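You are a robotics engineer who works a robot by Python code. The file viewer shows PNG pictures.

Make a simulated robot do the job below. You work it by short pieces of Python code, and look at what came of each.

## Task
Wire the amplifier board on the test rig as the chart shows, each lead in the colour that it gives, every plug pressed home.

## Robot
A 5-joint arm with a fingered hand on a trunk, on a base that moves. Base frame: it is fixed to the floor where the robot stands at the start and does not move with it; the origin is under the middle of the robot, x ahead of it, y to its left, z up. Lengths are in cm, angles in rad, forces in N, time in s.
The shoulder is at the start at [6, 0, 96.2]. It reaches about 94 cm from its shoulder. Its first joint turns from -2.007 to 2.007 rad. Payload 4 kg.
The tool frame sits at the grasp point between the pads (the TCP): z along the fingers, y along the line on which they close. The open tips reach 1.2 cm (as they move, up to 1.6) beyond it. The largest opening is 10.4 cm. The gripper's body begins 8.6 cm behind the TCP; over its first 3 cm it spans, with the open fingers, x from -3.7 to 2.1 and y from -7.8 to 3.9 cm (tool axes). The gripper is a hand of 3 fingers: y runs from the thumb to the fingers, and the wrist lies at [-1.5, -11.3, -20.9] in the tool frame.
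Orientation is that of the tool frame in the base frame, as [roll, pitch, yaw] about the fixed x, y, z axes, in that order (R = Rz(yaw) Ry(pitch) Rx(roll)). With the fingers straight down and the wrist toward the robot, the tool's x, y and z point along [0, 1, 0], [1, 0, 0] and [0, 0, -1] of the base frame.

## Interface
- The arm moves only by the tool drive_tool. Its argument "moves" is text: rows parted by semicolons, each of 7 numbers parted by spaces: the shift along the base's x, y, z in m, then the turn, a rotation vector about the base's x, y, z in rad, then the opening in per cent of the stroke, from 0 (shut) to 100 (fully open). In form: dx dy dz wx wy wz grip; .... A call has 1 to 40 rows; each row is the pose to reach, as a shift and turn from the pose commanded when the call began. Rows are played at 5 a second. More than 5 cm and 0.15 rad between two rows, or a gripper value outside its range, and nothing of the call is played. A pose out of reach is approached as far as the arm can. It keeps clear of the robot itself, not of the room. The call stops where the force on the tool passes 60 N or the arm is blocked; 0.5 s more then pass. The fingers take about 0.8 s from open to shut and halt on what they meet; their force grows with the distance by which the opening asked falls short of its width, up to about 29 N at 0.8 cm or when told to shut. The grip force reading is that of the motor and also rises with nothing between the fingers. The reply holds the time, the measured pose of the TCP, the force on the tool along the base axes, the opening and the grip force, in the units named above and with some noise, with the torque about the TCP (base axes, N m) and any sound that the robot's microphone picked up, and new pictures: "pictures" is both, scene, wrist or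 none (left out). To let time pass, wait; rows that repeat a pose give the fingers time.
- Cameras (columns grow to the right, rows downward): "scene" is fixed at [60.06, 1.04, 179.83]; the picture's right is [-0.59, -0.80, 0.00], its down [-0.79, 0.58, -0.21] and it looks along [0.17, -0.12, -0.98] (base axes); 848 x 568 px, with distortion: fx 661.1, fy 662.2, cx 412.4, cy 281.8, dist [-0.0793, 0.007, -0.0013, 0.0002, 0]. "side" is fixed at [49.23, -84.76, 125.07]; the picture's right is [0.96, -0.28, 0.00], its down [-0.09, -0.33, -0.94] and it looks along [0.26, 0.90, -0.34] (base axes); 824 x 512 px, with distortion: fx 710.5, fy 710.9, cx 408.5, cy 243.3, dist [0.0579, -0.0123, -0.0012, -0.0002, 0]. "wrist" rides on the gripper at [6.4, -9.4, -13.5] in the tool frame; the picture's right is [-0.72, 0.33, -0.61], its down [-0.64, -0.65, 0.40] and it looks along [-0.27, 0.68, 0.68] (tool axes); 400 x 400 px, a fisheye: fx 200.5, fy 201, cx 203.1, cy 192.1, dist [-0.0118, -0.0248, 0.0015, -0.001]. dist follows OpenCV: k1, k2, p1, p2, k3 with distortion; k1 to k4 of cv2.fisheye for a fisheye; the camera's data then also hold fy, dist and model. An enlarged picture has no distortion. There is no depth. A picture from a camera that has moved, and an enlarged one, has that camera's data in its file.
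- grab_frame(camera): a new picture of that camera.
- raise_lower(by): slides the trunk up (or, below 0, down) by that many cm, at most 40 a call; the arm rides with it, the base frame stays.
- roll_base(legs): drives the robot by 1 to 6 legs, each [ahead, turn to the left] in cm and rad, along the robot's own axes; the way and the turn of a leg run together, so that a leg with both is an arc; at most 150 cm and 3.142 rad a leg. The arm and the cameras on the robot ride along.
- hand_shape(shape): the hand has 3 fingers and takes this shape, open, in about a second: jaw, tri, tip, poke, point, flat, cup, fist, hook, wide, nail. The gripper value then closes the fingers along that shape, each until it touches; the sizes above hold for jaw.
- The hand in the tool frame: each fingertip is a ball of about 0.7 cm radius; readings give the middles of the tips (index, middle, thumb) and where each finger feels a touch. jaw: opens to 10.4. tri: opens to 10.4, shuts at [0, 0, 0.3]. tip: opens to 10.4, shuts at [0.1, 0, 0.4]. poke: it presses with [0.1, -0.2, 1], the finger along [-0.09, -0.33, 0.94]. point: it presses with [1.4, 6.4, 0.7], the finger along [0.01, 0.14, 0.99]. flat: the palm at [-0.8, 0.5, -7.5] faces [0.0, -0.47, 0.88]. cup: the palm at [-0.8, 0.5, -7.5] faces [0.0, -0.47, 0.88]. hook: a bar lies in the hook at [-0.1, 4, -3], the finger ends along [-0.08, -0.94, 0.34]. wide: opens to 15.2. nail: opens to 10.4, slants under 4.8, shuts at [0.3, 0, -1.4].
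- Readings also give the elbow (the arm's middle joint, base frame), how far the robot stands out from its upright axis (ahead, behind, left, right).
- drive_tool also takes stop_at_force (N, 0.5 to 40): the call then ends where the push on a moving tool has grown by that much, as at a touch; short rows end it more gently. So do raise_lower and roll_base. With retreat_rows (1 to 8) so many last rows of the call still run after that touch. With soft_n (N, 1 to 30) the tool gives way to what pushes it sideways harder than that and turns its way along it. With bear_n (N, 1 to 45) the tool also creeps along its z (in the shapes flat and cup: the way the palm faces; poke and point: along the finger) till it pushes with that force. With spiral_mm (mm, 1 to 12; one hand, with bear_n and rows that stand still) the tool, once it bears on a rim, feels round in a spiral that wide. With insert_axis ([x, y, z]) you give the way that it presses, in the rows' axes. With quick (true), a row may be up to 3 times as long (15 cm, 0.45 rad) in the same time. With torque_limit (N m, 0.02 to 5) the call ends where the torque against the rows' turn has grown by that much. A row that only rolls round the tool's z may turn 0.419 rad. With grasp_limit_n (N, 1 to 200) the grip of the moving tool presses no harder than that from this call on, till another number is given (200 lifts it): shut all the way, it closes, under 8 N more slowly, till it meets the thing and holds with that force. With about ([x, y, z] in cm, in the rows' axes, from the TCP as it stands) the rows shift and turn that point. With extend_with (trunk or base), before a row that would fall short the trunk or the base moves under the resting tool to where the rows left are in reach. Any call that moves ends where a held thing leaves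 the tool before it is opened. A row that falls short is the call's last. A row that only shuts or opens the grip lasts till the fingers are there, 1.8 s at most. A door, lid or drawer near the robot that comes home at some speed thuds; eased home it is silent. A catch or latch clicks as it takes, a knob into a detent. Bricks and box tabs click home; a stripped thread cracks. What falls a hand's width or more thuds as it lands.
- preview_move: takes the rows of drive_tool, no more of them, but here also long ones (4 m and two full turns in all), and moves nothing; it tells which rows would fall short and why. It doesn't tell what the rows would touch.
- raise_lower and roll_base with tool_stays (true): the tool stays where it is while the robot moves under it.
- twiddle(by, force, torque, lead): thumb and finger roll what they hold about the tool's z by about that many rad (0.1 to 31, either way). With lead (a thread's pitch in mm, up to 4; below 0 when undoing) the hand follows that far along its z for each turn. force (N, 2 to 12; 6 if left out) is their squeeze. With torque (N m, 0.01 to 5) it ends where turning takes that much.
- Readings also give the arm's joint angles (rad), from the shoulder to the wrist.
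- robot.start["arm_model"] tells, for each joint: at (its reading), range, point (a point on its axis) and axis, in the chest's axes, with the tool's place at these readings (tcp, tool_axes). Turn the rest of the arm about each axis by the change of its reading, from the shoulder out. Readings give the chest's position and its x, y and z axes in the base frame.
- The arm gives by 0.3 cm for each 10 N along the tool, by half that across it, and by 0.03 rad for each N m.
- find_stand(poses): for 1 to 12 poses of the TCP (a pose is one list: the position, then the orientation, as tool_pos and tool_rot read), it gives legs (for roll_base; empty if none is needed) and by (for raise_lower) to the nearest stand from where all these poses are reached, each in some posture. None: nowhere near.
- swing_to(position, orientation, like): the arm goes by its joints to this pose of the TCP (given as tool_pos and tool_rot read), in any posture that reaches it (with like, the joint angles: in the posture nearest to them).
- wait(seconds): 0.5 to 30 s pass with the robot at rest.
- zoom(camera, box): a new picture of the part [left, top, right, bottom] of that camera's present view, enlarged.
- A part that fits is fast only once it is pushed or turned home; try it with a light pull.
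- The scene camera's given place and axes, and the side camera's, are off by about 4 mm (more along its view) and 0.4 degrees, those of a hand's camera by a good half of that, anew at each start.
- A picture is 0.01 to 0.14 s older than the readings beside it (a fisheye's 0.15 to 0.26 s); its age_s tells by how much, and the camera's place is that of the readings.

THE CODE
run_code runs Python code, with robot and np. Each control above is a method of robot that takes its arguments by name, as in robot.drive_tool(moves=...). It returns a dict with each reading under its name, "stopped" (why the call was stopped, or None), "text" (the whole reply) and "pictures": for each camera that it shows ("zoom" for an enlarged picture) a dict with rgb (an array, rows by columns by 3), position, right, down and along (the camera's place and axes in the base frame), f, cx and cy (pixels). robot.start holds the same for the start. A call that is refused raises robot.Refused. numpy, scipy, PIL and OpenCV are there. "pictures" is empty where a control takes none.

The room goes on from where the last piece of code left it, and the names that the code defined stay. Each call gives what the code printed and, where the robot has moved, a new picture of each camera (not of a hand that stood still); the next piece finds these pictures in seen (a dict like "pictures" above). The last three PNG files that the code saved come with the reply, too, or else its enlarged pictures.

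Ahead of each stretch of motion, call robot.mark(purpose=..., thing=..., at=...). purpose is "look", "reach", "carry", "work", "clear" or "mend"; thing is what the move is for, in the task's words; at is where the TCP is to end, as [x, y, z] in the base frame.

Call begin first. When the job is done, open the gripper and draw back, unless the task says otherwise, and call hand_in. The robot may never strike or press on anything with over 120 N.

Request:
begin()

```text
The code runs in /workdir/runs/start0.
t: 0.0
tool_pos: [57.69, -34.91, 101.96]
tool_rot: [3.141, 0.009, 0.965]
force: [0.3, -0.5, -0.3]
torque: [0.04, 0.01, 0.02]
width: 10.37
gripper_force: 0.0
shape: jaw
fingertips: [[0.52, 5.82, 0.31], [-1.12, 5.84, 0.42], [0.06, -5.92, 0.15]]
joint angles: [0.618, 0.363, 0.0, 1.417, 0.0, 0.716, -0.014]
elbow: [18.54, -9.13, 126.91]
trunk travel left (down, up): [-47.5, 51.5]
robot x, y, heading: [0.06, 0.17, -0.001]
stands out: [63.9, 28.6, 32.6, 40.8]
chest position: [0.01, 0.01, 96.07]
chest axes: [[1.0, 0.0, 0.0], [0.0, 1.0, 0.0], [0.0, 0.0, 1.0]]
at 0 s; pictures: scene, wrist, side
```

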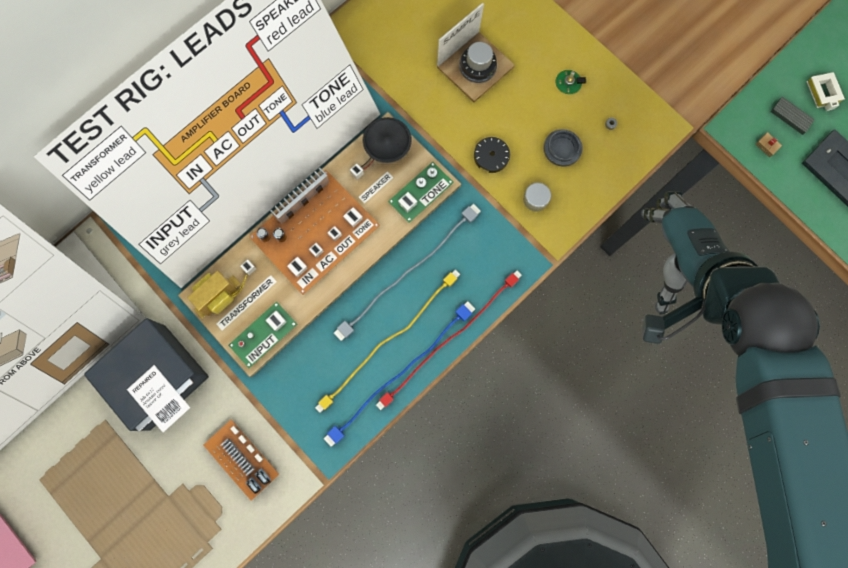

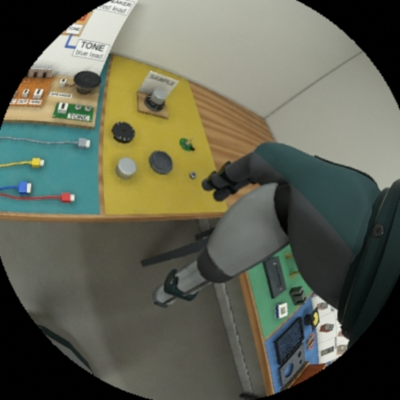

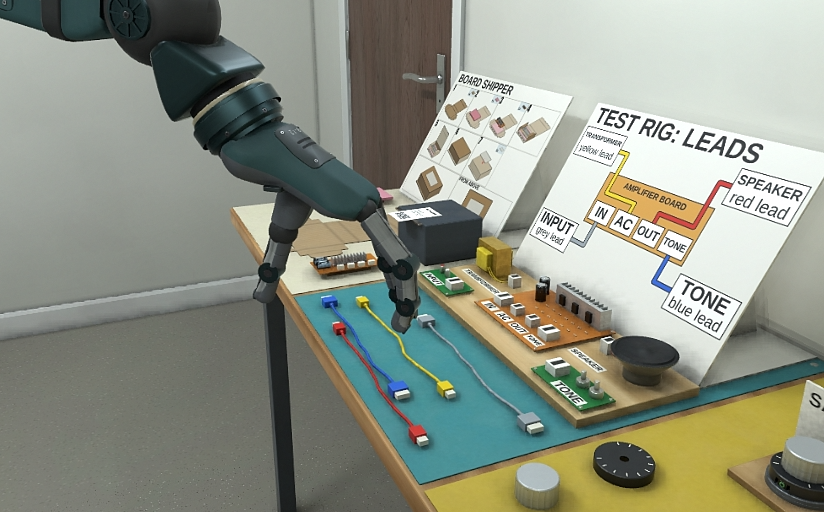

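```python
import numpy as np, cv2
from PIL import Image
print(robot.start.keys())
print(robot.start['arm_model'])
for k,v in robot.start['pictures'].items():
    print(k,{a:b for a,b in v.items() if a!='rgb'})
z=robot.zoom(camera='scene',box=[170,100,480,380])
print(z.keys()); print({a:b for a,b in z['pictures']['zoom'].items() if a!='rgb'}, z['pictures']['zoom']['rgb'].shape)
z=robot.zoom(camera='scene',box=[290,180,560,460])
z=robot.zoom(camera='side',box=[400,220,700,440])
```

```text
dict_keys(['stopped', 'text', 't', 'tool_pos', 'tool_rot', 'force', 'torque', 'width', 'gripper_force', 'shape', 'fingertips', 'joint angles', 'elbow', 'trunk travel left (down, up)', 'robot x, y, heading', 'stands out', 'chest position', 'chest axes', 'pictures', 'arm_model'])
{'at': [0.6175, 0.36303, 0.0, 1.41703, 0.0, 0.71558, -0.01414], 'range': [[-1.95477, 1.95477], [-0.31416, 2.70526], [0.0, 0.0], [0.03491, 2.56563], [0.0, 0.0], [-2.00713, 2.00713], [-3.00197, 3.00197]], 'point': [[6.0, 0.0, -9.99], [6.0, 0.0, 0.01], [8.95, -2.09, 9.52], [18.67, -9.0, 30.4], [28.36, -15.88, 31.7], [47.59, -29.53, 26.69], [51.02, -31.97, 21.1]], 'axis': [[0.0, 0.0, -1.0], [0.5789, 0.8154, 0.0], [0.0, 0.0, 0.0], [0.5789, 0.8154, 0.0], [0.0, 0.0, 0.0], [0.5789, 0.8154, 0.0], [0.4907, -0.3484, -0.7986]], 'slides': [False, False, False, False, False, False, False], 'tcp': [57.67, -34.9, 5.75], 'tool_axes': [[0.5696, 0.8219, -0.0086], [0.8219, -0.5696, 0.0], [-0.0049, -0.007, -1.0]]}
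scene {'position': array([ 60.06,   1.04, 179.83]), 'right': array([-0.594 , -0.8045,  0.    ]), 'down': array([-0.7867,  0.5809, -0.209 ]), 'along': array([ 0.1681, -0.1241, -0.9779]), 'f': 661.1, 'cx': 412.4, 'cy': 281.8, 'fy': 662.2, 'dist': array([-0.0793,  0.007 , -0.0013,  0.0002,  0.    ]), 'model': 'radial', 'age_s': 0.12}
wrist {'position': array([ 53.59, -24.25, 115.41]), 'right': array([-0.1388, -0.7733,  0.6186]), 'down': array([-0.9033, -0.157 , -0.3991]), 'along': array([ 0.4058, -0.6142, -0.6769]), 'f': 200.5, 'cx': 203.1, 'cy': 192.1, 'fy': 201.0, 'dist': array([-0.0118, -0.0248,  0.0015, -0.001 ]), 'model': 'fisheye', 'age_s': 0.242}
side {'position': array([ 49.23, -84.76, 125.07]), 'right': array([ 0.9607, -0.2776,  0.    ]), 'down': array([-0.0948, -0.3278, -0.94  ]), 'along': array([ 0.261 ,  0.903 , -0.3413]), 'f': 710.5, 'cx': 408.5, 'cy': 243.3, 'fy': 710.9, 'dist': array([ 0.0579, -0.0123, -0.0012, -0.0002,  0.    ]), 'model': 'radial', 'age_s': 0.104}
dict_keys(['stopped', 'text', '2.01 times; it has an f, cx and cy of its own', 'pictures'])
{'position': array([ 60.06,   1.04, 179.83]), 'right': array([-0.594 , -0.8045,  0.    ]), 'down': array([-0.7867,  0.5809, -0.209 ]), 'along': array([ 0.1681, -0.1241, -0.9779]), 'f': 1332.1, 'cx': 603.7, 'cy': 371.2, 'age_s': 0.12} (572, 848, 3)
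at 0 s; pictures: 002_zoom.png, 003_zoom.png, 004_zoom.png
```

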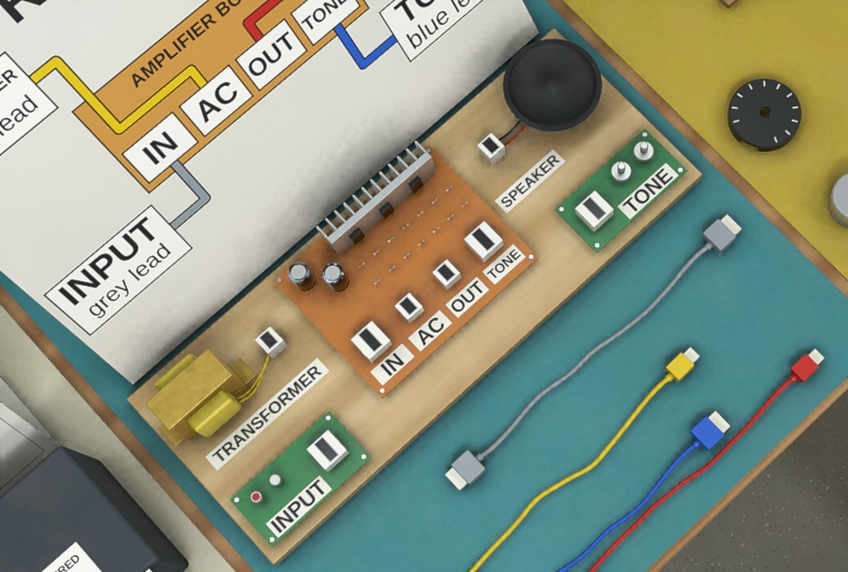

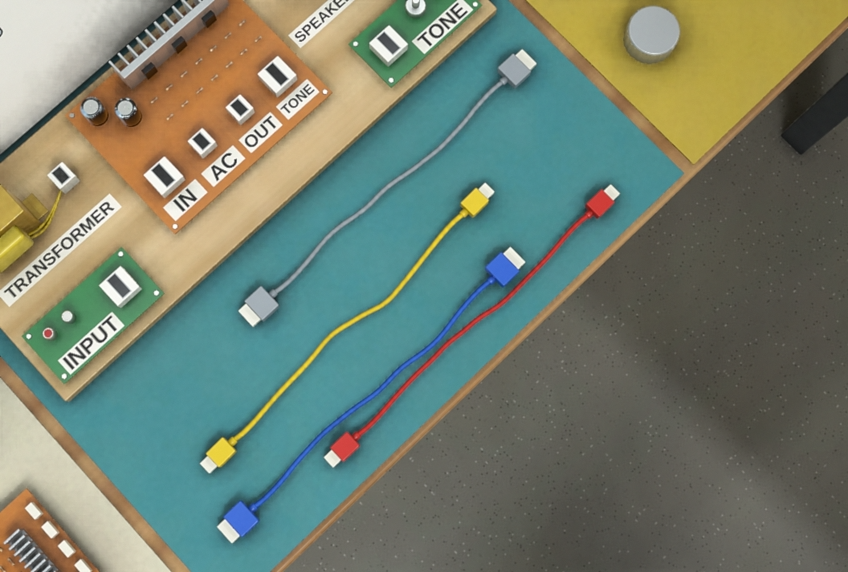

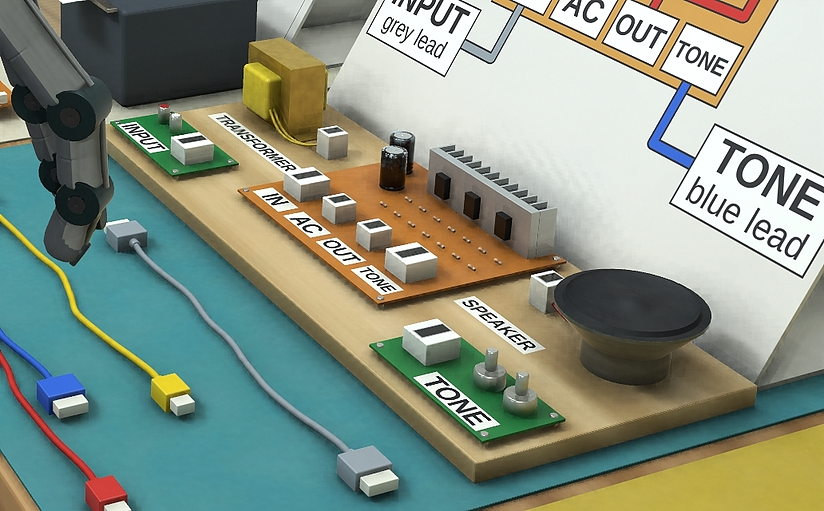

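```python
Z={}
def zm(cam,box,name=None):
    z=robot.zoom(camera=cam,box=box)['pictures']['zoom']
    if name: Z[name]=z
    return z
zm('scene',[270,195,390,295],'s_board')
zm('side',[475,275,595,355],'d_board')
zm('side',[370,365,500,455],'d_plugsR')
```

```text
at 0 s; pictures: 005_zoom.png, 006_zoom.png, 007_zoom.png
```

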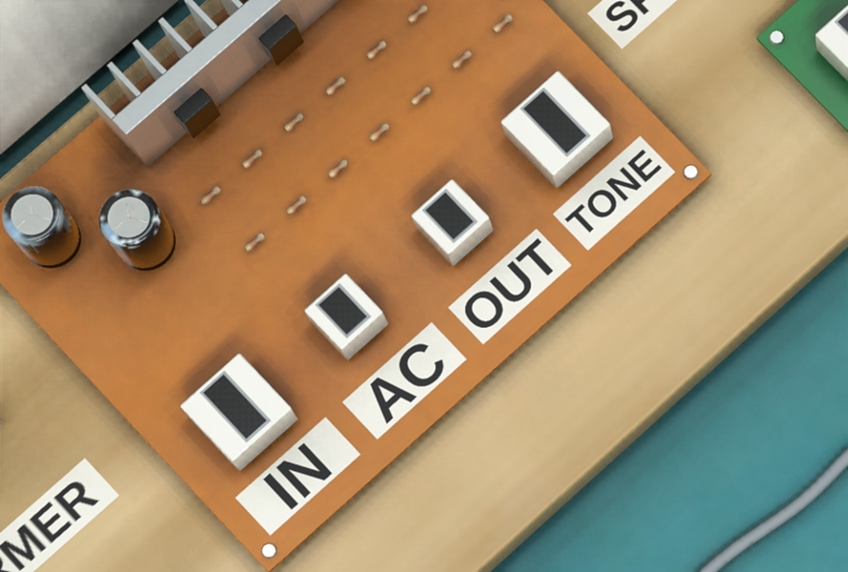

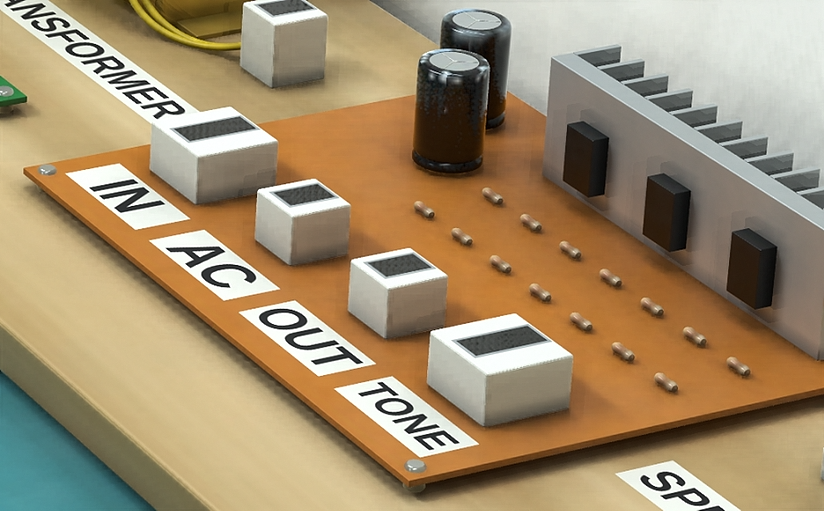

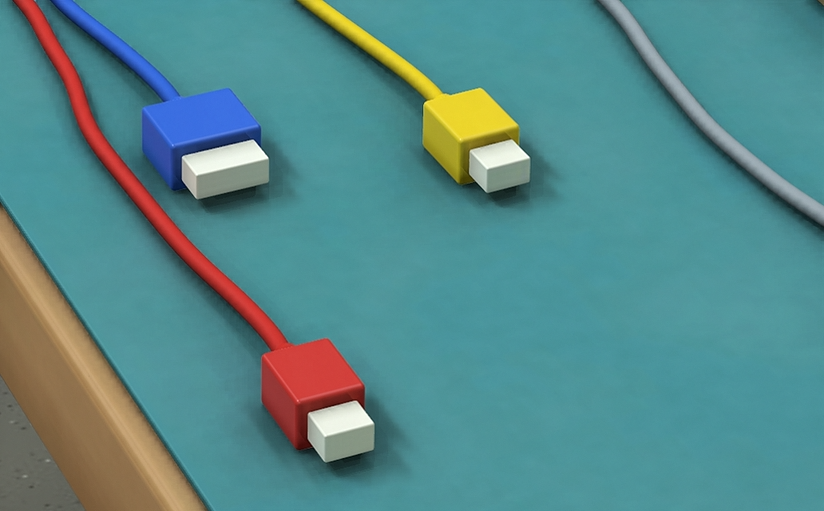

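```python
def camR(c): 
    M=np.array([c['right'],c['down'],c['along']],float)
    U,S,Vt=np.linalg.svd(M); return U@Vt
def ray(c,u,v):
    fy=c.get('fy',c['f'])
    K=np.array([[c['f'],0,c['cx']],[0,fy,c['cy']],[0,0,1.]])
    if 'dist' in c and c.get('dist') is not None:
        p=np.array([[[u,v]]],float)
        if c['model']=='fisheye': q=cv2.fisheye.undistortPoints(p,K,np.array(c['dist'],float))[0,0]
        else: q=cv2.undistortPoints(p,K,np.array(c['dist'],float))[0,0]
    else: q=[(u-c['cx'])/c['f'],(v-c['cy'])/fy]
    d=camR(c).T@np.array([q[0],q[1],1.]); return np.array(c['position'],float),d/np.linalg.norm(d)
def proj(c,P):
    P=np.atleast_2d(np.array(P,float)); X=(P-np.array(c['position']))@camR(c).T
    fy=c.get('fy',c['f'])
    K=np.array([[c['f'],0,c['cx']],[0,fy,c['cy']],[0,0,1.]])
    if 'dist' in c and c.get('dist') is not None:
        if c['model']=='fisheye': return cv2.fisheye.projectPoints(X[None],np.zeros(3),np.zeros(3),K,np.array(c['dist'],float))[0][0]
        return cv2.projectPoints(X,np.zeros(3),np.zeros(3),K,np.array(c['dist'],float))[0][:,0]
    return np.c_[c['f']*X[:,0]/X[:,2]+c['cx'],fy*X[:,1]/X[:,2]+c['cy']]
def tri(*obs):
    A=np.zeros((3,3));b=np.zeros(3);rs=[]
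    for c,u,v in obs:
        o,d=ray(c,u,v);M=np.eye(3)-np.outer(d,d);A+=M;b+=M@o;rs.append((o,M))
    p=np.linalg.solve(A,b); return p,[round(float(np.linalg.norm(M@(p-o))),3) for o,M in rs]
def onz(c,u,v,z):
    o,d=ray(c,u,v); return o+d*(z-o[2])/d[2]
np.set_printoptions(precision=3,suppress=True,linewidth=150)
s=Z['s_board'];d=Z['d_board']
for n,a,b in [('IN',(234,405),(214,128)),('AC',(342,309),(303,194)),('OUT',(449,215),(398,264)),('TONE',(555,121),(500,340)),('screwL',(268,551),(47,170)),('screwR',(690,172),(416,466)),('cap1',(36,211),(476,20)),('cap2',(131,215),(453,60))]:
    print(n,*tri((s,*a),(d,*b)))
zm('scene',[215,255,315,370],'s_left')
zm('scene',[340,140,460,230],'s_right')
zm('side',[405,235,535,315],'d_left')
```

```text
IN [88.714  1.43  83.184] [0.29, 0.29]
AC [89.182 -2.344 83.176] [0.285, 0.285]
OUT [89.638 -6.111 83.173] [0.267, 0.267]
TONE [90.105 -9.895 83.158] [0.262, 0.262]
screwL [85.302  2.941 81.902] [0.269, 0.269]
screwR [ 87.197 -12.161  81.866] [0.229, 0.229]
cap1 [95.722  2.664 84.523] [0.297, 0.297]
cap2 [94.172  0.713 84.504] [0.283, 0.283]
at 0 s; pictures: 008_zoom.png, 009_zoom.png, 010_zoom.png
```

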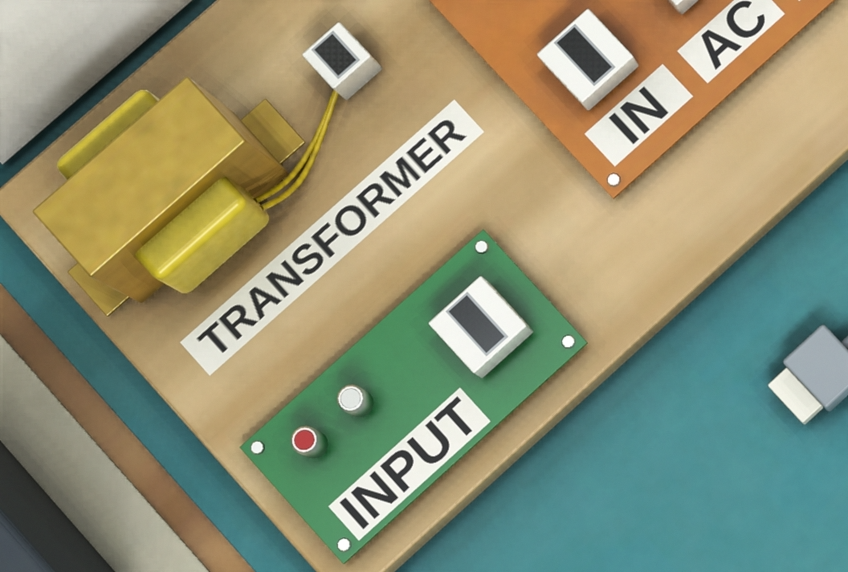

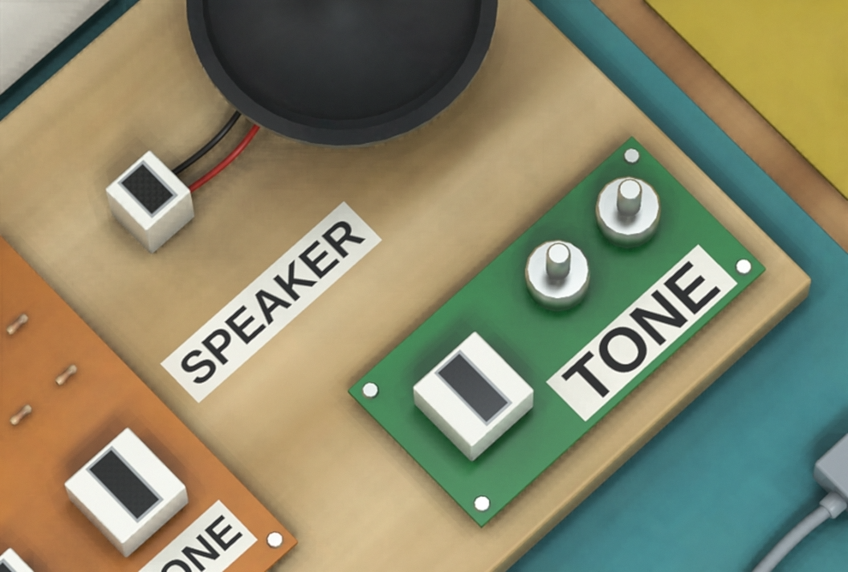

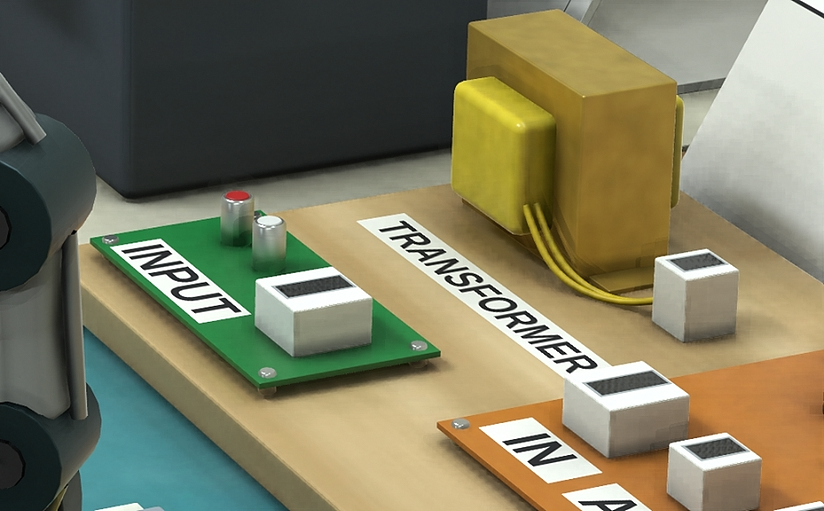

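```python
zm('side',[525,325,655,415],'d_right')
zm('scene',[430,195,530,325],'s_plugsR')
zm('scene',[305,310,405,455],'s_plugsL')
```

```text
at 0 s; pictures: 011_zoom.png, 012_zoom.png, 013_zoom.png
```

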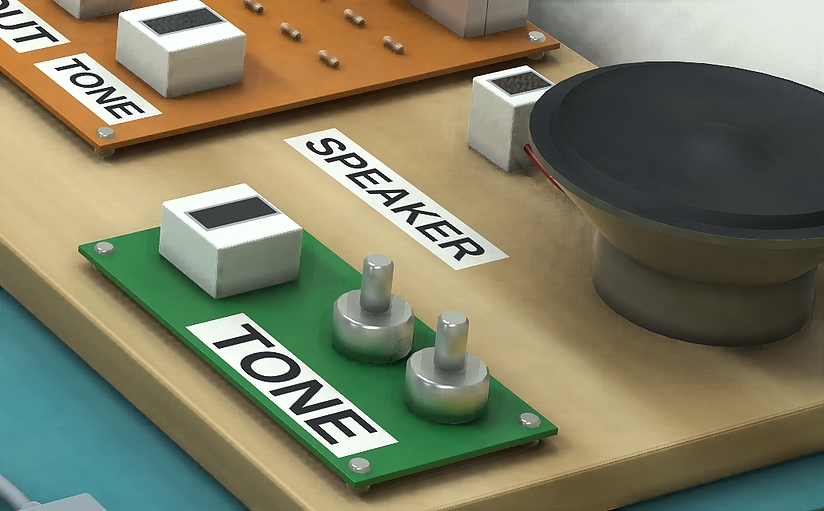

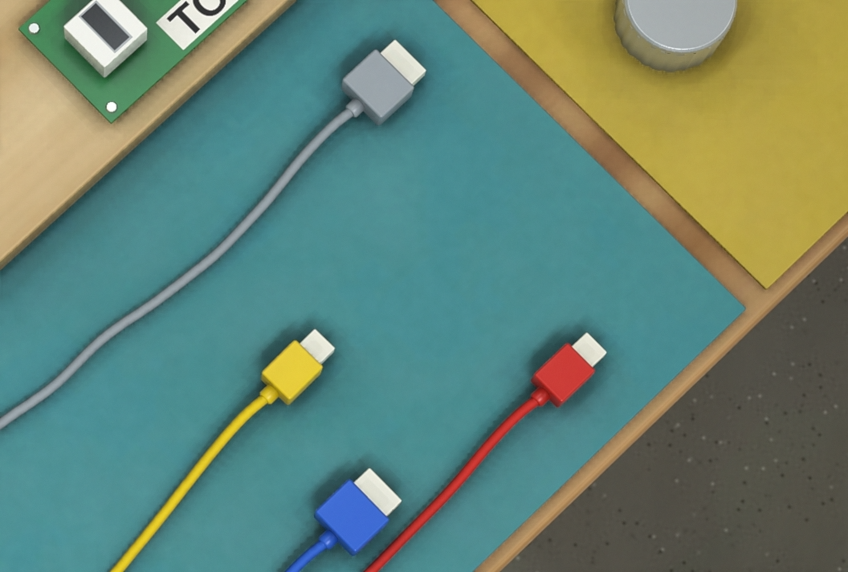

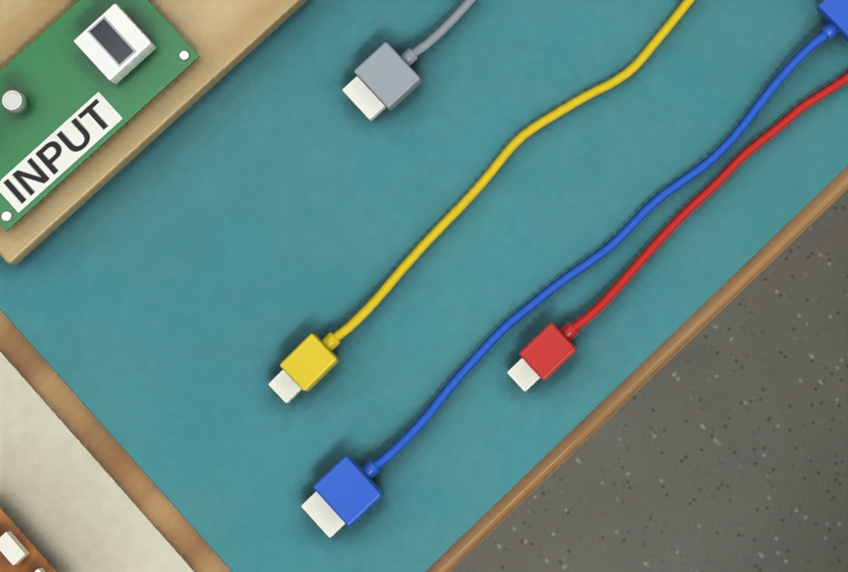

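```python
zm('side',[310,275,445,350],'d_plugsL')
zm('side',[470,380,600,460],'d_grey')
zm('side',[510,90,824,380],'d_chart')
```

```text
at 0 s; pictures: 014_zoom.png, 015_zoom.png, 016_zoom.png
```

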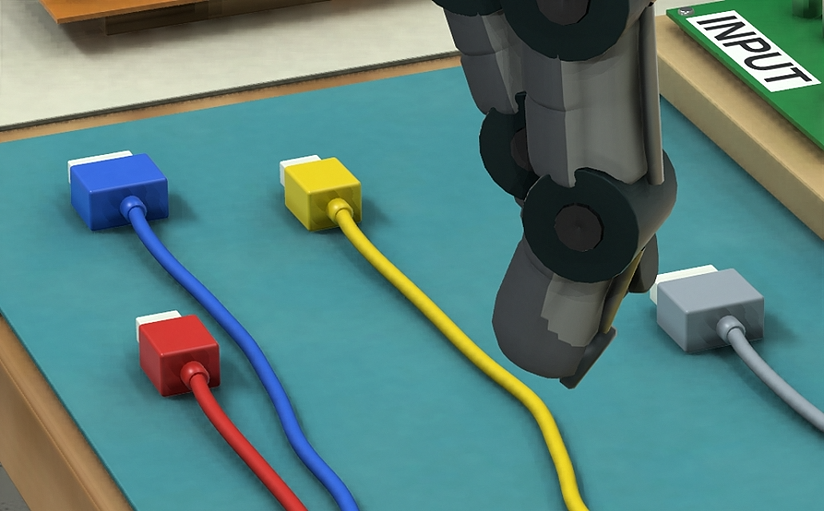

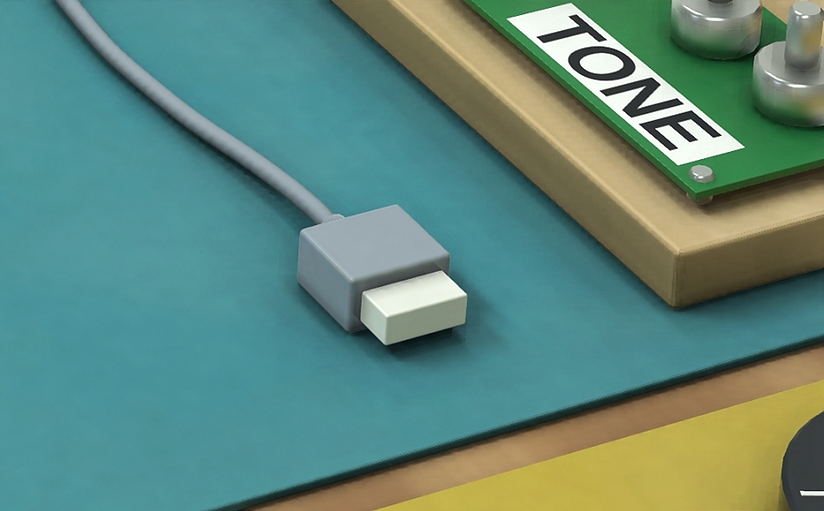

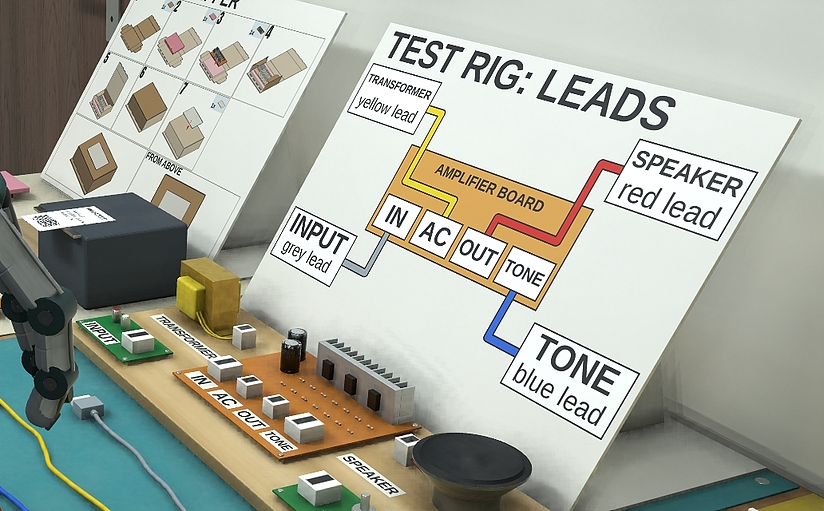

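```python
OBS=[]
def T2(n,s,a,d,b):
    p,r=tri((Z[s],*a),(Z[d],*b)); OBS.append((n,s,a,d,b)); print(n,p,r); return p
for n,a,b in [('IN',(234,405),(214,128)),('AC',(342,309),(303,194)),('OUT',(449,215),(398,264)),('TONE',(555,121),(500,340)),('screwL',(268,551),(47,170)),('screwR',(690,172),(416,466)),('cap1',(36,211),(476,20)),('cap2',(131,215),(453,60))]:
    T2(n,'s_board',a,'d_board',b)
T2('INPUT','s_left',(477,321),'d_left',(314,286))
T2('TRANS','s_left',(336,53),'d_left',(697,262))
T2('red','s_left',(304,440),'d_left',(237,196))
T2('white','s_left',(351,397),'d_left',(269,221))
T2('trafo corner','s_left',(242,143),'d_left',(676,80))
T2('TONE2','s_right',(473,389),'d_right',(232,212))
T2('SPK','s_right',(147,187),'d_right',(521,82))
T2('pot1','s_right',(559,253),'d_right',(378,260))
T2('pot2','s_right',(630,189),'d_right',(453,317))
T2('scr','s_right',(743,266),'d_right',(359,465))
T2('scr','s_right',(631,155),'d_right',(529,419))
T2('scr','s_right',(482,503),'d_right',(104,248))
T2('basecorner','s_right',(810,279),'d_grey',(680,251))
print('grey R top corners')
for a,b in [((376,50),(399,205)),((413,86),(351,281)),((379,119),(299,233)),((343,82),(399,205))]: pass
T2('g','s_plugsR',(376,50),'d_grey',(449,254))
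T2('g','s_plugsR',(413,86),'d_grey',(351,281))
T2('g','s_plugsR',(379,119),'d_grey',(299,232))
T2('g','s_plugsR',(343,82),'d_grey',(399,205))
T2('gn','s_plugsR',(395,40),'d_grey',(467,293))
T2('gn','s_plugsR',(425,70),'d_grey',(385,316))
print('red R')
T2('r','s_plugsR',(567,343),'d_plugsR',(365,386))
T2('r','s_plugsR',(593,369),'d_plugsR',(298,402))
T2('r','s_plugsR',(559,402),'d_plugsR',(262,354))
T2('r','s_plugsR',(534,376),'d_plugsR',(329,338))
T2('rn','s_plugsR',(588,333),'d_plugsR',(374,422))
T2('rn','s_plugsR',(606,351),'d_plugsR',(326,434))
T2('rn bottom','s_plugsR',(606,354),'d_plugsR',(326,462))
```

```text
IN [88.714  1.43  83.184] [0.29, 0.29]
AC [89.182 -2.344 83.176] [0.285, 0.285]
OUT [89.638 -6.111 83.173] [0.267, 0.267]
TONE [90.105 -9.895 83.158] [0.262, 0.262]
screwL [85.302  2.941 81.902] [0.269, 0.269]
screwR [ 87.197 -12.161  81.866] [0.229, 0.229]
cap1 [95.722  2.664 84.523] [0.297, 0.297]
cap2 [94.172  0.713 84.504] [0.283, 0.283]
INPUT [83.786  8.618 83.211] [0.316, 0.316]
TRANS [93.177  7.475 83.217] [0.302, 0.302]
red [83.902 14.736 83.16 ] [0.301, 0.301]
white [84.13  12.908 83.173] [0.312, 0.312]
trafo corner [92.588 10.622 86.542] [0.88, 0.88]
TONE2 [ 87.107 -18.1    83.086] [0.202, 0.202]
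SPK [ 95.974 -14.713  83.155] [0.247, 0.247]
pot1 [ 88.461 -21.693  83.736] [0.218, 0.218]
pot2 [ 88.767 -24.068  83.736] [0.209, 0.209]
scr [ 86.054 -25.61   81.814] [0.22, 0.22]
scr [ 90.031 -25.116  81.844] [0.218, 0.218]
scr [ 84.935 -16.781  81.856] [0.235, 0.235]
basecorner [ 84.964 -26.902  81.278] [0.191, 0.191]
grey R top corners
g [ 81.261 -25.747  81.16 ] [0.195, 0.195]
g [ 79.385 -25.984  81.14 ] [0.231, 0.231]
g [ 79.174 -24.301  81.057] [0.205, 0.205]
g [ 81.068 -24.108  81.115] [0.147, 0.147]
gn [ 81.202 -26.579  80.943] [0.195, 0.195]
gn [ 79.654 -26.756  80.91 ] [0.227, 0.227]
red R
r [ 68.807 -24.625  81.102] [0.205, 0.205]
r [ 67.512 -24.771  81.112] [0.233, 0.233]
r [ 67.304 -23.106  81.078] [0.225, 0.225]
r [ 68.592 -22.982  81.094] [0.177, 0.177]
rn [ 68.688 -25.487  80.93 ] [0.186, 0.186]
rn [ 67.779 -25.587  80.926] [0.216, 0.216]
rn bottom [ 67.747 -25.668  80.387] [0.206, 0.206]
at 0 s; pictures: none, as the robot has not moved
```

```python
S0=robot.start['pictures']['scene'];D0=robot.start['pictures']['side'];W0=robot.start['pictures']['wrist']
yaw_rig=np.arctan2(90.105-88.714,1.43+9.895);print('rig yaw',np.degrees(yaw_rig))
def Rz(a): c,s=np.cos(a),np.sin(a); return np.array([[c,-s,0],[s,c,0],[0,0,1.]])
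RG=Rz(yaw_rig)
def rig(p): return RG.T@np.array(p,float)
def unrig(p): return RG@np.array(p,float)
for n,uv,z in [('edge',(245,566),79.8),('edge',(326,484),79.8),('edge',(556,262),79.8),('edge',(694,130),79.8),('rt',(698,140),79.8),('rt',(846,281),79.8),('leg',(603,250),0),('leg',(612,256),0),('chartBL',(181,289),80),('chartBR',(380,116),80)]:
    p=onz(S0,*uv,z);print(n,p,rig(p))
for n,a,b in [('chart TL',(35,156),(599,104))]:
    p,r=tri((S0,*a),(D0,*b));print(n,p,rig(p),r)
for uv in [(231,209),(275,290),(430,511)]:
    p=onz(D0,*uv,79.8);print('side edge',p,rig(p))
for uv in [(0,338),(260,305)]:
    p=onz(D0,*uv,0);print('wall',p,rig(p))
zm('scene',[420,400,720,568]);zm('side',[230,190,450,345]);zm('scene',[590,110,848,350])
```

```text
rig yaw 7.002316831456132
edge [57.869 32.744 79.8  ] [61.429 25.445 79.8  ]
edge [60.428 16.514 79.8  ] [61.991  9.024 79.8  ]
edge [ 66.462 -31.583  79.8  ] [ 62.116 -39.45   79.8  ]
edge [ 70.167 -64.462  79.8  ] [ 61.785 -72.535  79.8  ]
rt [ 68.442 -63.805  79.8  ] [ 60.154 -71.673  79.8  ]
rt [ 36.021 -67.614  79.8  ] [ 27.51  -71.501  79.8  ]
leg [ 66.319 -70.604   0.   ] [ 57.217 -78.162   0.   ]
leg [ 63.448 -71.554   0.   ] [ 54.252 -78.755   0.   ]
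chartBL [97.678 18.027 80.   ] [99.147  5.984 80.   ]
chartBR [102.692 -23.833  80.   ] [ 99.02  -36.174  80.   ]
chart TL [112.072  19.512 106.696] [113.614   5.704 106.696] [0.312, 0.312]
side edge [53.274 66.242 79.8  ] [60.952 59.253 79.8  ]
side edge [57.617 20.132 79.8  ] [59.641 12.957 79.8  ]
side edge [ 65.851 -34.322  79.8  ] [ 61.176 -42.094  79.8  ]
wall [-29.909 188.942   0.   ] [ -6.652 191.179   0.   ]
wall [ 64.776 191.168   0.   ] [ 87.598 181.846   0.   ]
at 0 s; pictures: 017_zoom.png, 018_zoom.png, 019_zoom.png
```

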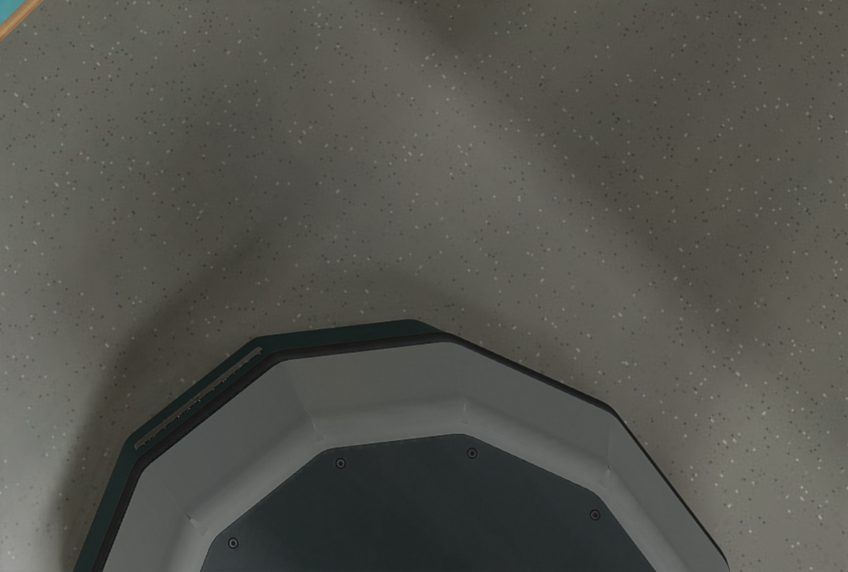

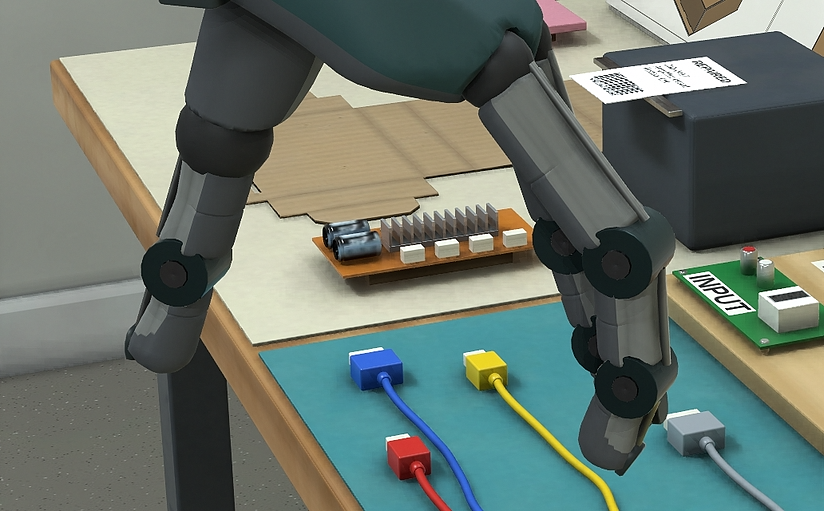

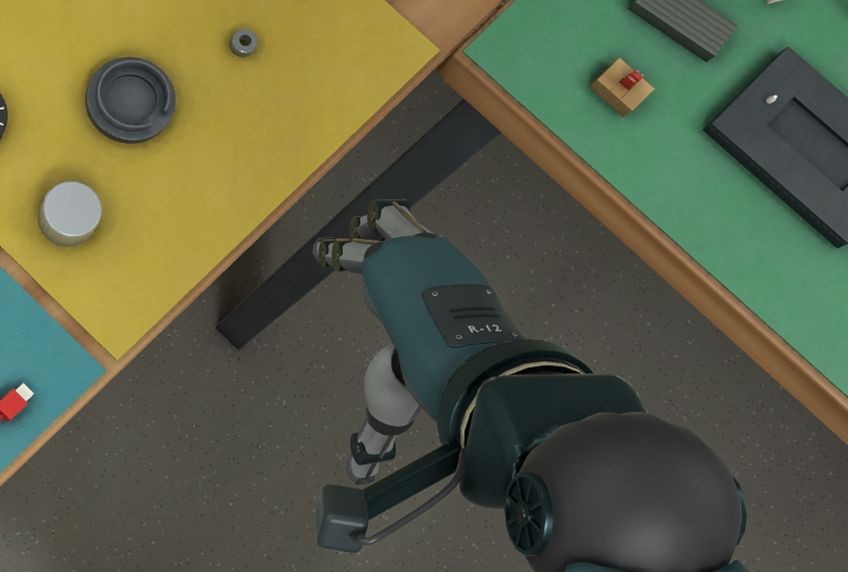

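```python
from scipy.spatial.transform import Rotation as Rot
from scipy.optimize import least_squares
AM=robot.start['arm_model']
JI=[0,1,3,5,6]
Q0=np.array(AM['at'])[JI]; QR=np.array(AM['range'])[JI]
JP=np.array(AM['point'])[JI]; JA=np.array(AM['axis'])[JI]; JA/=np.linalg.norm(JA,axis=1)[:,None]
U,S_,Vt=np.linalg.svd(np.array(AM['tool_axes']).T); R0=U@Vt; P0=np.array(AM['tcp'])
def rv(v): return Rot.from_rotvec(v).as_matrix()
def lg(R): return Rot.from_matrix(R).as_rotvec()
def eul(e): return Rot.from_euler('xyz',e).as_matrix()
def fk(q,base,pts=False):
    # base=(x,y,heading,chest z)
    R=Rz(base[2]);p=np.array([base[0],base[1],base[3]],float);out=[]
    for i in range(5):
        out.append(R@JP[i]+p)
        E=rv(JA[i]*(q[i]-Q0[i])); p=p+R@(JP[i]-E@JP[i]); R=R@E
    if pts: return R@P0+p,R@R0,out
    return R@P0+p,R@R0
def st_base(r):
    ax=np.array(r['chest axes']);c=r['chest position']
    return np.array([c[0],c[1],np.arctan2(ax[0][1],ax[0][0]),c[2]])
def st_q(r): return np.array(r['joint angles'])[JI]
r=robot.start
p,R=fk(st_q(r),st_base(r));print(p,r['tool_pos'],lg(R@eul(r['tool_rot']).T))
A_T=R0.T@JA[4];print('roll axis in tool',A_T,'wrist in tool',R0.T@(JP[3]-P0),R0.T@(JP[4]-P0))
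for mv in ['0 0 0 0 0 0.02 100','0 0 0 0 0 0.05 100','0 0 0 0 0 0.1 100','0 0 0 0 0 0.2 100','0 0 0 0 0 0.4 100']:
    print(mv,robot.preview_move(moves=mv)['text'])
```

```text
[ 57.656 -34.911 101.819] [57.69, -34.91, 101.96] [ 0.001  0.001 -0.001]
roll axis in tool [-0.     0.602  0.799] wrist in tool [ -1.507 -11.344 -20.928] [ -1.511  -7.135 -15.337]
0 0 0 0 0 0.02 100 every row is in reach
fingertips at the last pose, as now bent (base frame): [[62.8, -37.6, 101.6], [62.0, -39.1, 101.6], [52.8, -31.6, 101.7]]
0 0 0 0 0 0.05 100 every row is in reach
fingertips at the last pose, as now bent (base frame): [[62.9, -37.5, 101.6], [62.1, -39.0, 101.6], [52.7, -31.8, 101.7]]
0 0 0 0 0 0.1 100 would fall short: row 1 (row 1: the arm can't take that pose from this posture; short by 0.2 cm and 0.07 rad; no clear posture reaches the last pose from here; it does with the base -10.0 cm ahead and 0.0 to the left and the trunk moved by 15.0; with extend_with the robot looks for a place from which the rows are in reach)
fingertips at the last pose, as now bent (base frame): [[63.0, -37.2, 101.6], [62.3, -38.7, 101.6], [52.5, -32.0, 101.7]]
0 0 0 0 0 0.2 100 would fall short: row 1 (row 1: the arm can't take that pose from this posture; short by 0.2 cm and 0.175 rad; no clear posture reaches the last pose from here; it does with the tool turned by [-0.244, -0.105, 0.0] rad about the base axes; with extend_with the robot looks for a place from which the rows are in reach)
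fingertips at the last pose, as now bent (base frame): [[63.2, -36.6, 101.6], [62.7, -38.2, 101.6], [52.3, -32.6, 101.7]]
0 0 0 0 0 0.4 100 would fall short: row 1 (row 1: the arm can't take that pose from this posture; short by 0.2 cm and 0.349 rad; no clear posture reaches the last pose from here; with extend_with the robot looks for a place from which the rows are in reach)
fingertips at the last pose, as now bent (base frame): [[63.5, -35.5, 101.6], [63.2, -37.2, 101.6], [51.9, -33.7, 101.7]]
at 0 s; pictures: scene, wrist, side
```

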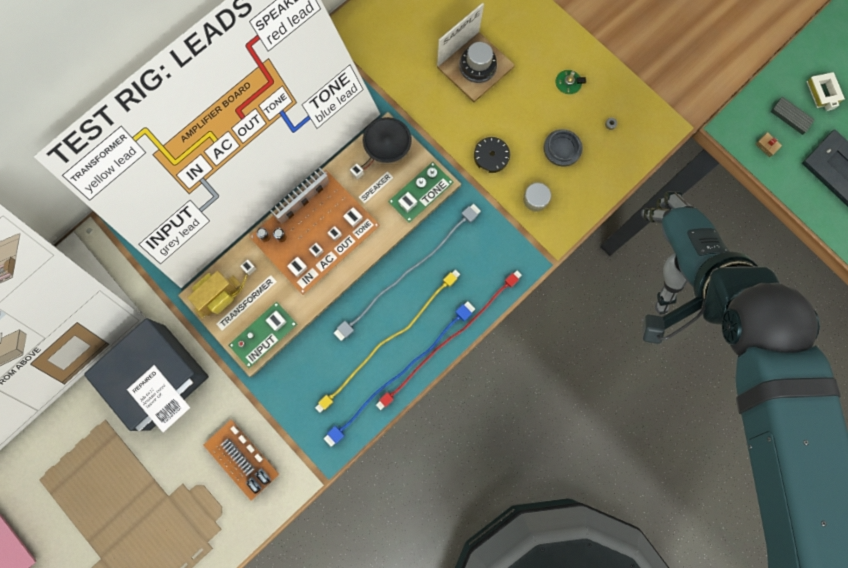

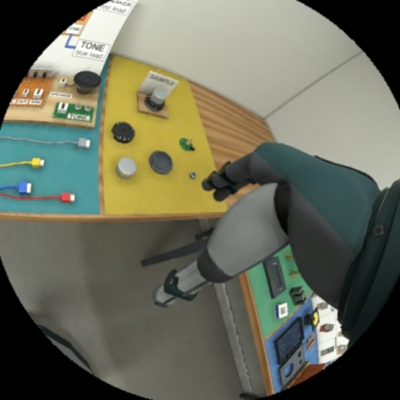

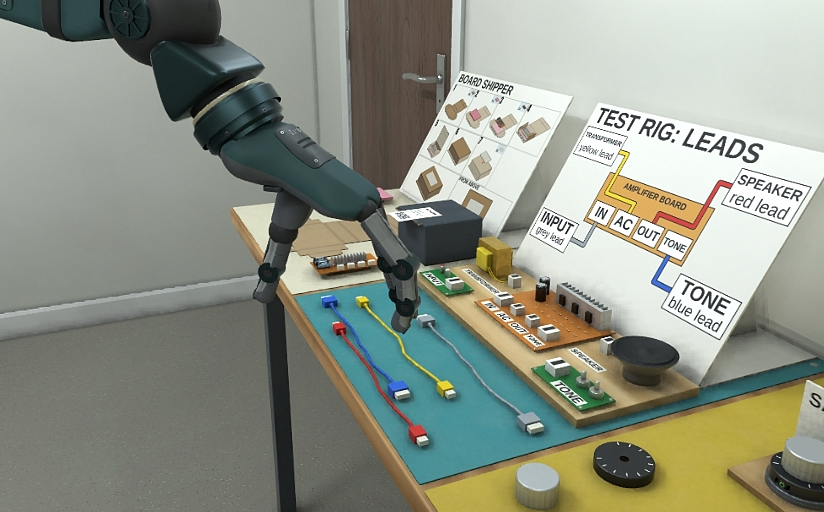

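```python
z=zm('wrist',[0,60,110,150],'w0_a');print({a:b for a,b in z.items() if a!='rgb'},z['rgb'].shape)
z=zm('wrist',[0,130,100,215],'w0_b');print({a:b for a,b in z.items() if a!='rgb'},z['rgb'].shape)
z=zm('wrist',[140,140,290,320],'w0_c');print({a:b for a,b in z.items() if a!='rgb'},z['rgb'].shape)
```

```text
{'position': array([ 53.59, -24.25, 115.41]), 'right': array([-0.139, -0.773,  0.619]), 'down': array([-0.903, -0.157, -0.399]), 'along': array([ 0.406, -0.614, -0.677]), 'f': 209.1, 'cx': 448.1, 'cy': 448.1, 'age_s': 0.242} (400, 400, 3)
{'position': array([ 53.59, -24.25, 115.41]), 'right': array([-0.139, -0.773,  0.619]), 'down': array([-0.903, -0.157, -0.399]), 'along': array([ 0.406, -0.614, -0.677]), 'f': 286.2, 'cx': 563.1, 'cy': 256.7, 'age_s': 0.242} (400, 400, 3)
{'position': array([ 53.59, -24.25, 115.41]), 'right': array([-0.139, -0.773,  0.619]), 'down': array([-0.903, -0.157, -0.399]), 'along': array([ 0.406, -0.614, -0.677]), 'f': 361.3, 'cx': 168.8, 'cy': 102.9, 'age_s': 0.242} (400, 400, 3)
at 0 s; pictures: 026_zoom.png, 027_zoom.png, 028_zoom.png
```

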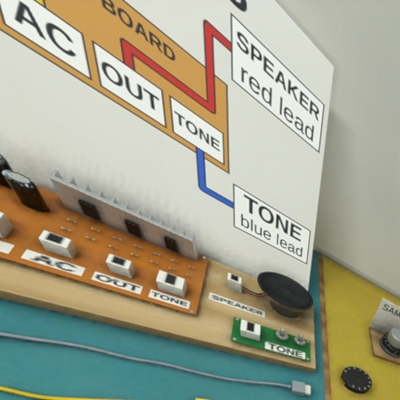

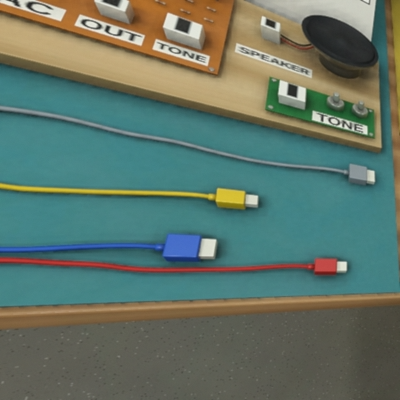

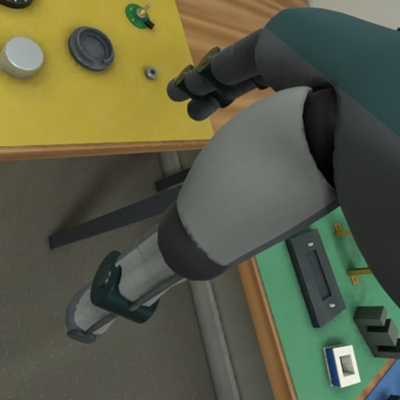

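```python
import os
SOCK={'IN':[88.714,1.43,83.18],'AC':[89.182,-2.344,83.18],'OUT':[89.638,-6.111,83.17],'TONE':[90.105,-9.895,83.16],'INPUT':[83.786,8.618,83.2],'TRANS':[93.177,7.475,83.2],'TONE2':[87.107,-18.1,83.1],'SPK':[95.974,-14.713,83.15]}
SOCK={k:np.array(v) for k,v in SOCK.items()}
BIG={'IN','TONE','INPUT','TONE2'}
def frame(cam): return robot.grab_frame(camera=cam)['pictures'][cam]
def look(cam,P,half,full=None):
    c=full if full is not None else frame(cam)
    u,v=proj(c,P)[0];H,W=c['rgb'].shape[:2];hy=half*H/W
    box=[max(0,u-half),max(0,v-hy),min(W,u+half),min(H,v+hy)]
    z=robot.zoom(camera=cam,box=[int(round(b)) for b in box])['pictures']['zoom'];z=dict(z);z['cam']=cam
    return z
def rectify(c,center,size,res=60,Rm=None):
    Rm=RG if Rm is None else Rm
    n=int(size*res);g=(np.arange(n)-(n-1)/2)/res
    Y,X=np.meshgrid(-g,-g)   # up = +x', left = +y'
    P=np.array(center)+np.stack([X,Y,0*X],-1).reshape(-1,3)@Rm.T
    uv=proj(c,P).reshape(n,n,2).astype(np.float32)
    return cv2.remap(c['rgb'],uv[...,0],uv[...,1],cv2.INTER_CUBIC)
SZ={};DZ={}
for k,P in SOCK.items():
    SZ[k]=look('scene',P,60,S0);DZ[k]=look('side',P,58,D0)
rows=[np.hstack([rectify(C[k],SOCK[k],3.4) for k in ks]) for ks in (list(SOCK)[:4],list(SOCK)[4:]) for C in (SZ,DZ)]
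Image.fromarray(np.vstack(rows)).save('rect.png')
```

```text
at 0 s; pictures: rect.png
```

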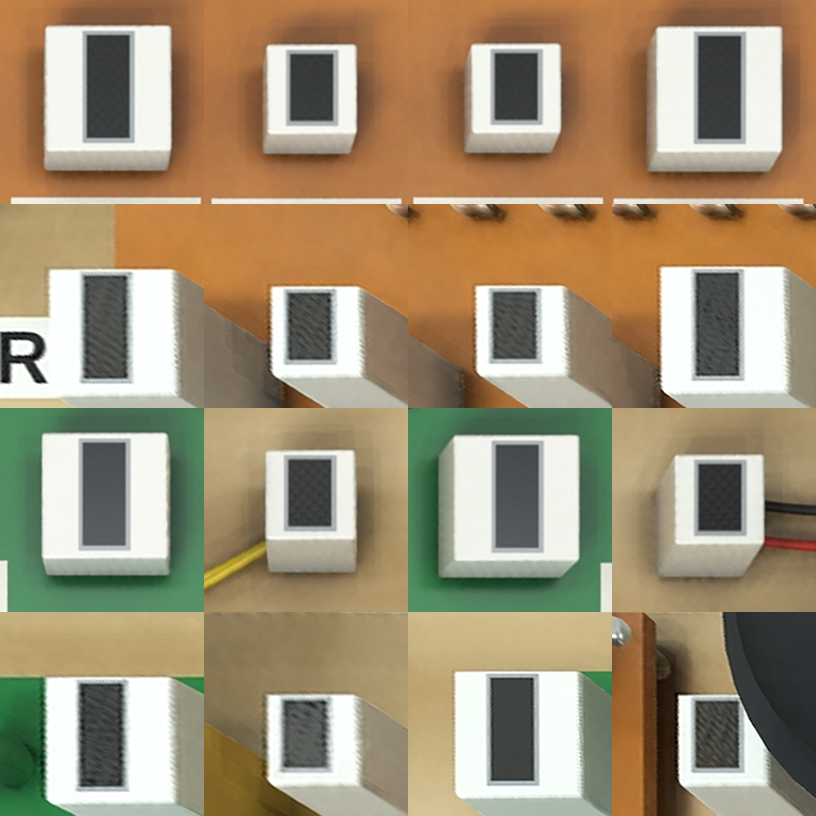

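```python
def dark_center(c,P,big):
    res=60;im=rectify(c,P,3.4,res).astype(float).mean(2);n=im.shape[0]
    m=(im<125).astype(np.uint8)
    m=cv2.morphologyEx(m,cv2.MORPH_OPEN,np.ones((7,7),np.uint8))
    N,lab,stt,cen=cv2.connectedComponentsWithStats(m)
    best=None
    for i in range(1,N):
        A=stt[i,4]/res**2;A0=1.23 if big else 0.8
        dd=np.hypot(*(cen[i]-(n-1)/2))/res
        if 0.75*A0<A<1.3*A0 and (best is None or dd<best[0]): best=(dd,i,A)
    if best is None: return None
    cx,cy=cen[best[1]]
    Q=np.array(P)+RG@np.array([-(cy-(n-1)/2)/res,-(cx-(n-1)/2)/res,0])
    return proj(c,Q)[0],best[2],Q
LM=[]  # (name, camtype, cam dict without rgb, u, v, sigma_rad, pose id)
def strip(c): return {k:v for k,v in c.items() if k!='rgb'}
for k in SOCK:
    for ct,C in (('scene',SZ),('side',DZ)):
        o=dark_center(C[k],SOCK[k],k in BIG)
        print(k,ct,None if o is None else (round(o[1],2),o[2]))
        if o is not None: LM.append((k,ct,strip(C[k]),o[0][0],o[0][1],0.0002,None))
for n,s,a,d,b in OBS:
    if n in SOCK or n in('trafo corner','g','gn','r','rn','rn bottom','basecorner'): continue
    nm=n+str(a)
    LM.append((nm,'scene',strip(Z[s]),*a,0.0003,None));LM.append((nm,'side',strip(Z[d]),*b,0.0003,None))
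PL0={'greyL':(345,329),'greyR':(470,214),'yellowL':(325,402),'yellowR':(450,278),'blueL':(335,435),'blueR':(464,311),'redL':(386,399),'redR':(513,278)}
PLz={};ims=[]
for k,uv in PL0.items():
    P=onz(S0,*uv,81.1);c=look('scene',P,60,S0);PLz[k]=(P,c);ims.append(rectify(c,P,5,40));print(k,rig(P))
Image.fromarray(np.vstack([np.hstack(ims[0::2]),np.hstack(ims[1::2])])).save('rect.png')
```

```text
IN scene (np.float64(1.23), array([88.984,  1.354, 83.18 ]))
IN side (np.float64(1.22), array([88.373,  1.329, 83.18 ]))
AC scene (np.float64(0.8), array([89.433, -2.406, 83.18 ]))
AC side (np.float64(0.8), array([88.85 , -2.444, 83.18 ]))
OUT scene (np.float64(0.8), array([89.908, -6.187, 83.17 ]))
OUT side (np.float64(0.8), array([89.325, -6.225, 83.17 ]))
TONE scene (np.float64(1.23), array([90.356, -9.957, 83.16 ]))
TONE side (np.float64(1.23), array([89.806, -9.99 , 83.16 ]))
INPUT scene (np.float64(1.19), array([84.057,  8.617, 83.2  ]))
INPUT side (np.float64(1.24), array([83.429,  8.58 , 83.2  ]))
TRANS scene (np.float64(0.81), array([93.469,  7.453, 83.2  ]))
TRANS side (np.float64(0.78), array([92.849,  7.451, 83.2  ]))
TONE2 scene (np.float64(1.22), array([ 87.351, -18.193,  83.1  ]))
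TONE2 side (np.float64(1.24), array([ 86.858, -18.171,  83.1  ]))
SPK scene (np.float64(0.82), array([ 96.193, -14.786,  83.15 ]))
SPK side (np.float64(0.82), array([ 95.641, -14.804,  83.15 ]))
greyL [76.768 -8.432 81.1  ]
greyR [ 76.72  -34.771  81.1  ]
yellowL [70.772  1.038 81.1  ]
yellowR [ 71.534 -25.379  81.1  ]
blueL [66.222  3.175 81.1  ]
blueR [ 66.408 -23.364  81.1  ]
redL [64.913 -5.822 81.1  ]
redR [ 64.891 -32.39   81.1  ]
at 0 s; pictures: rect.png
```

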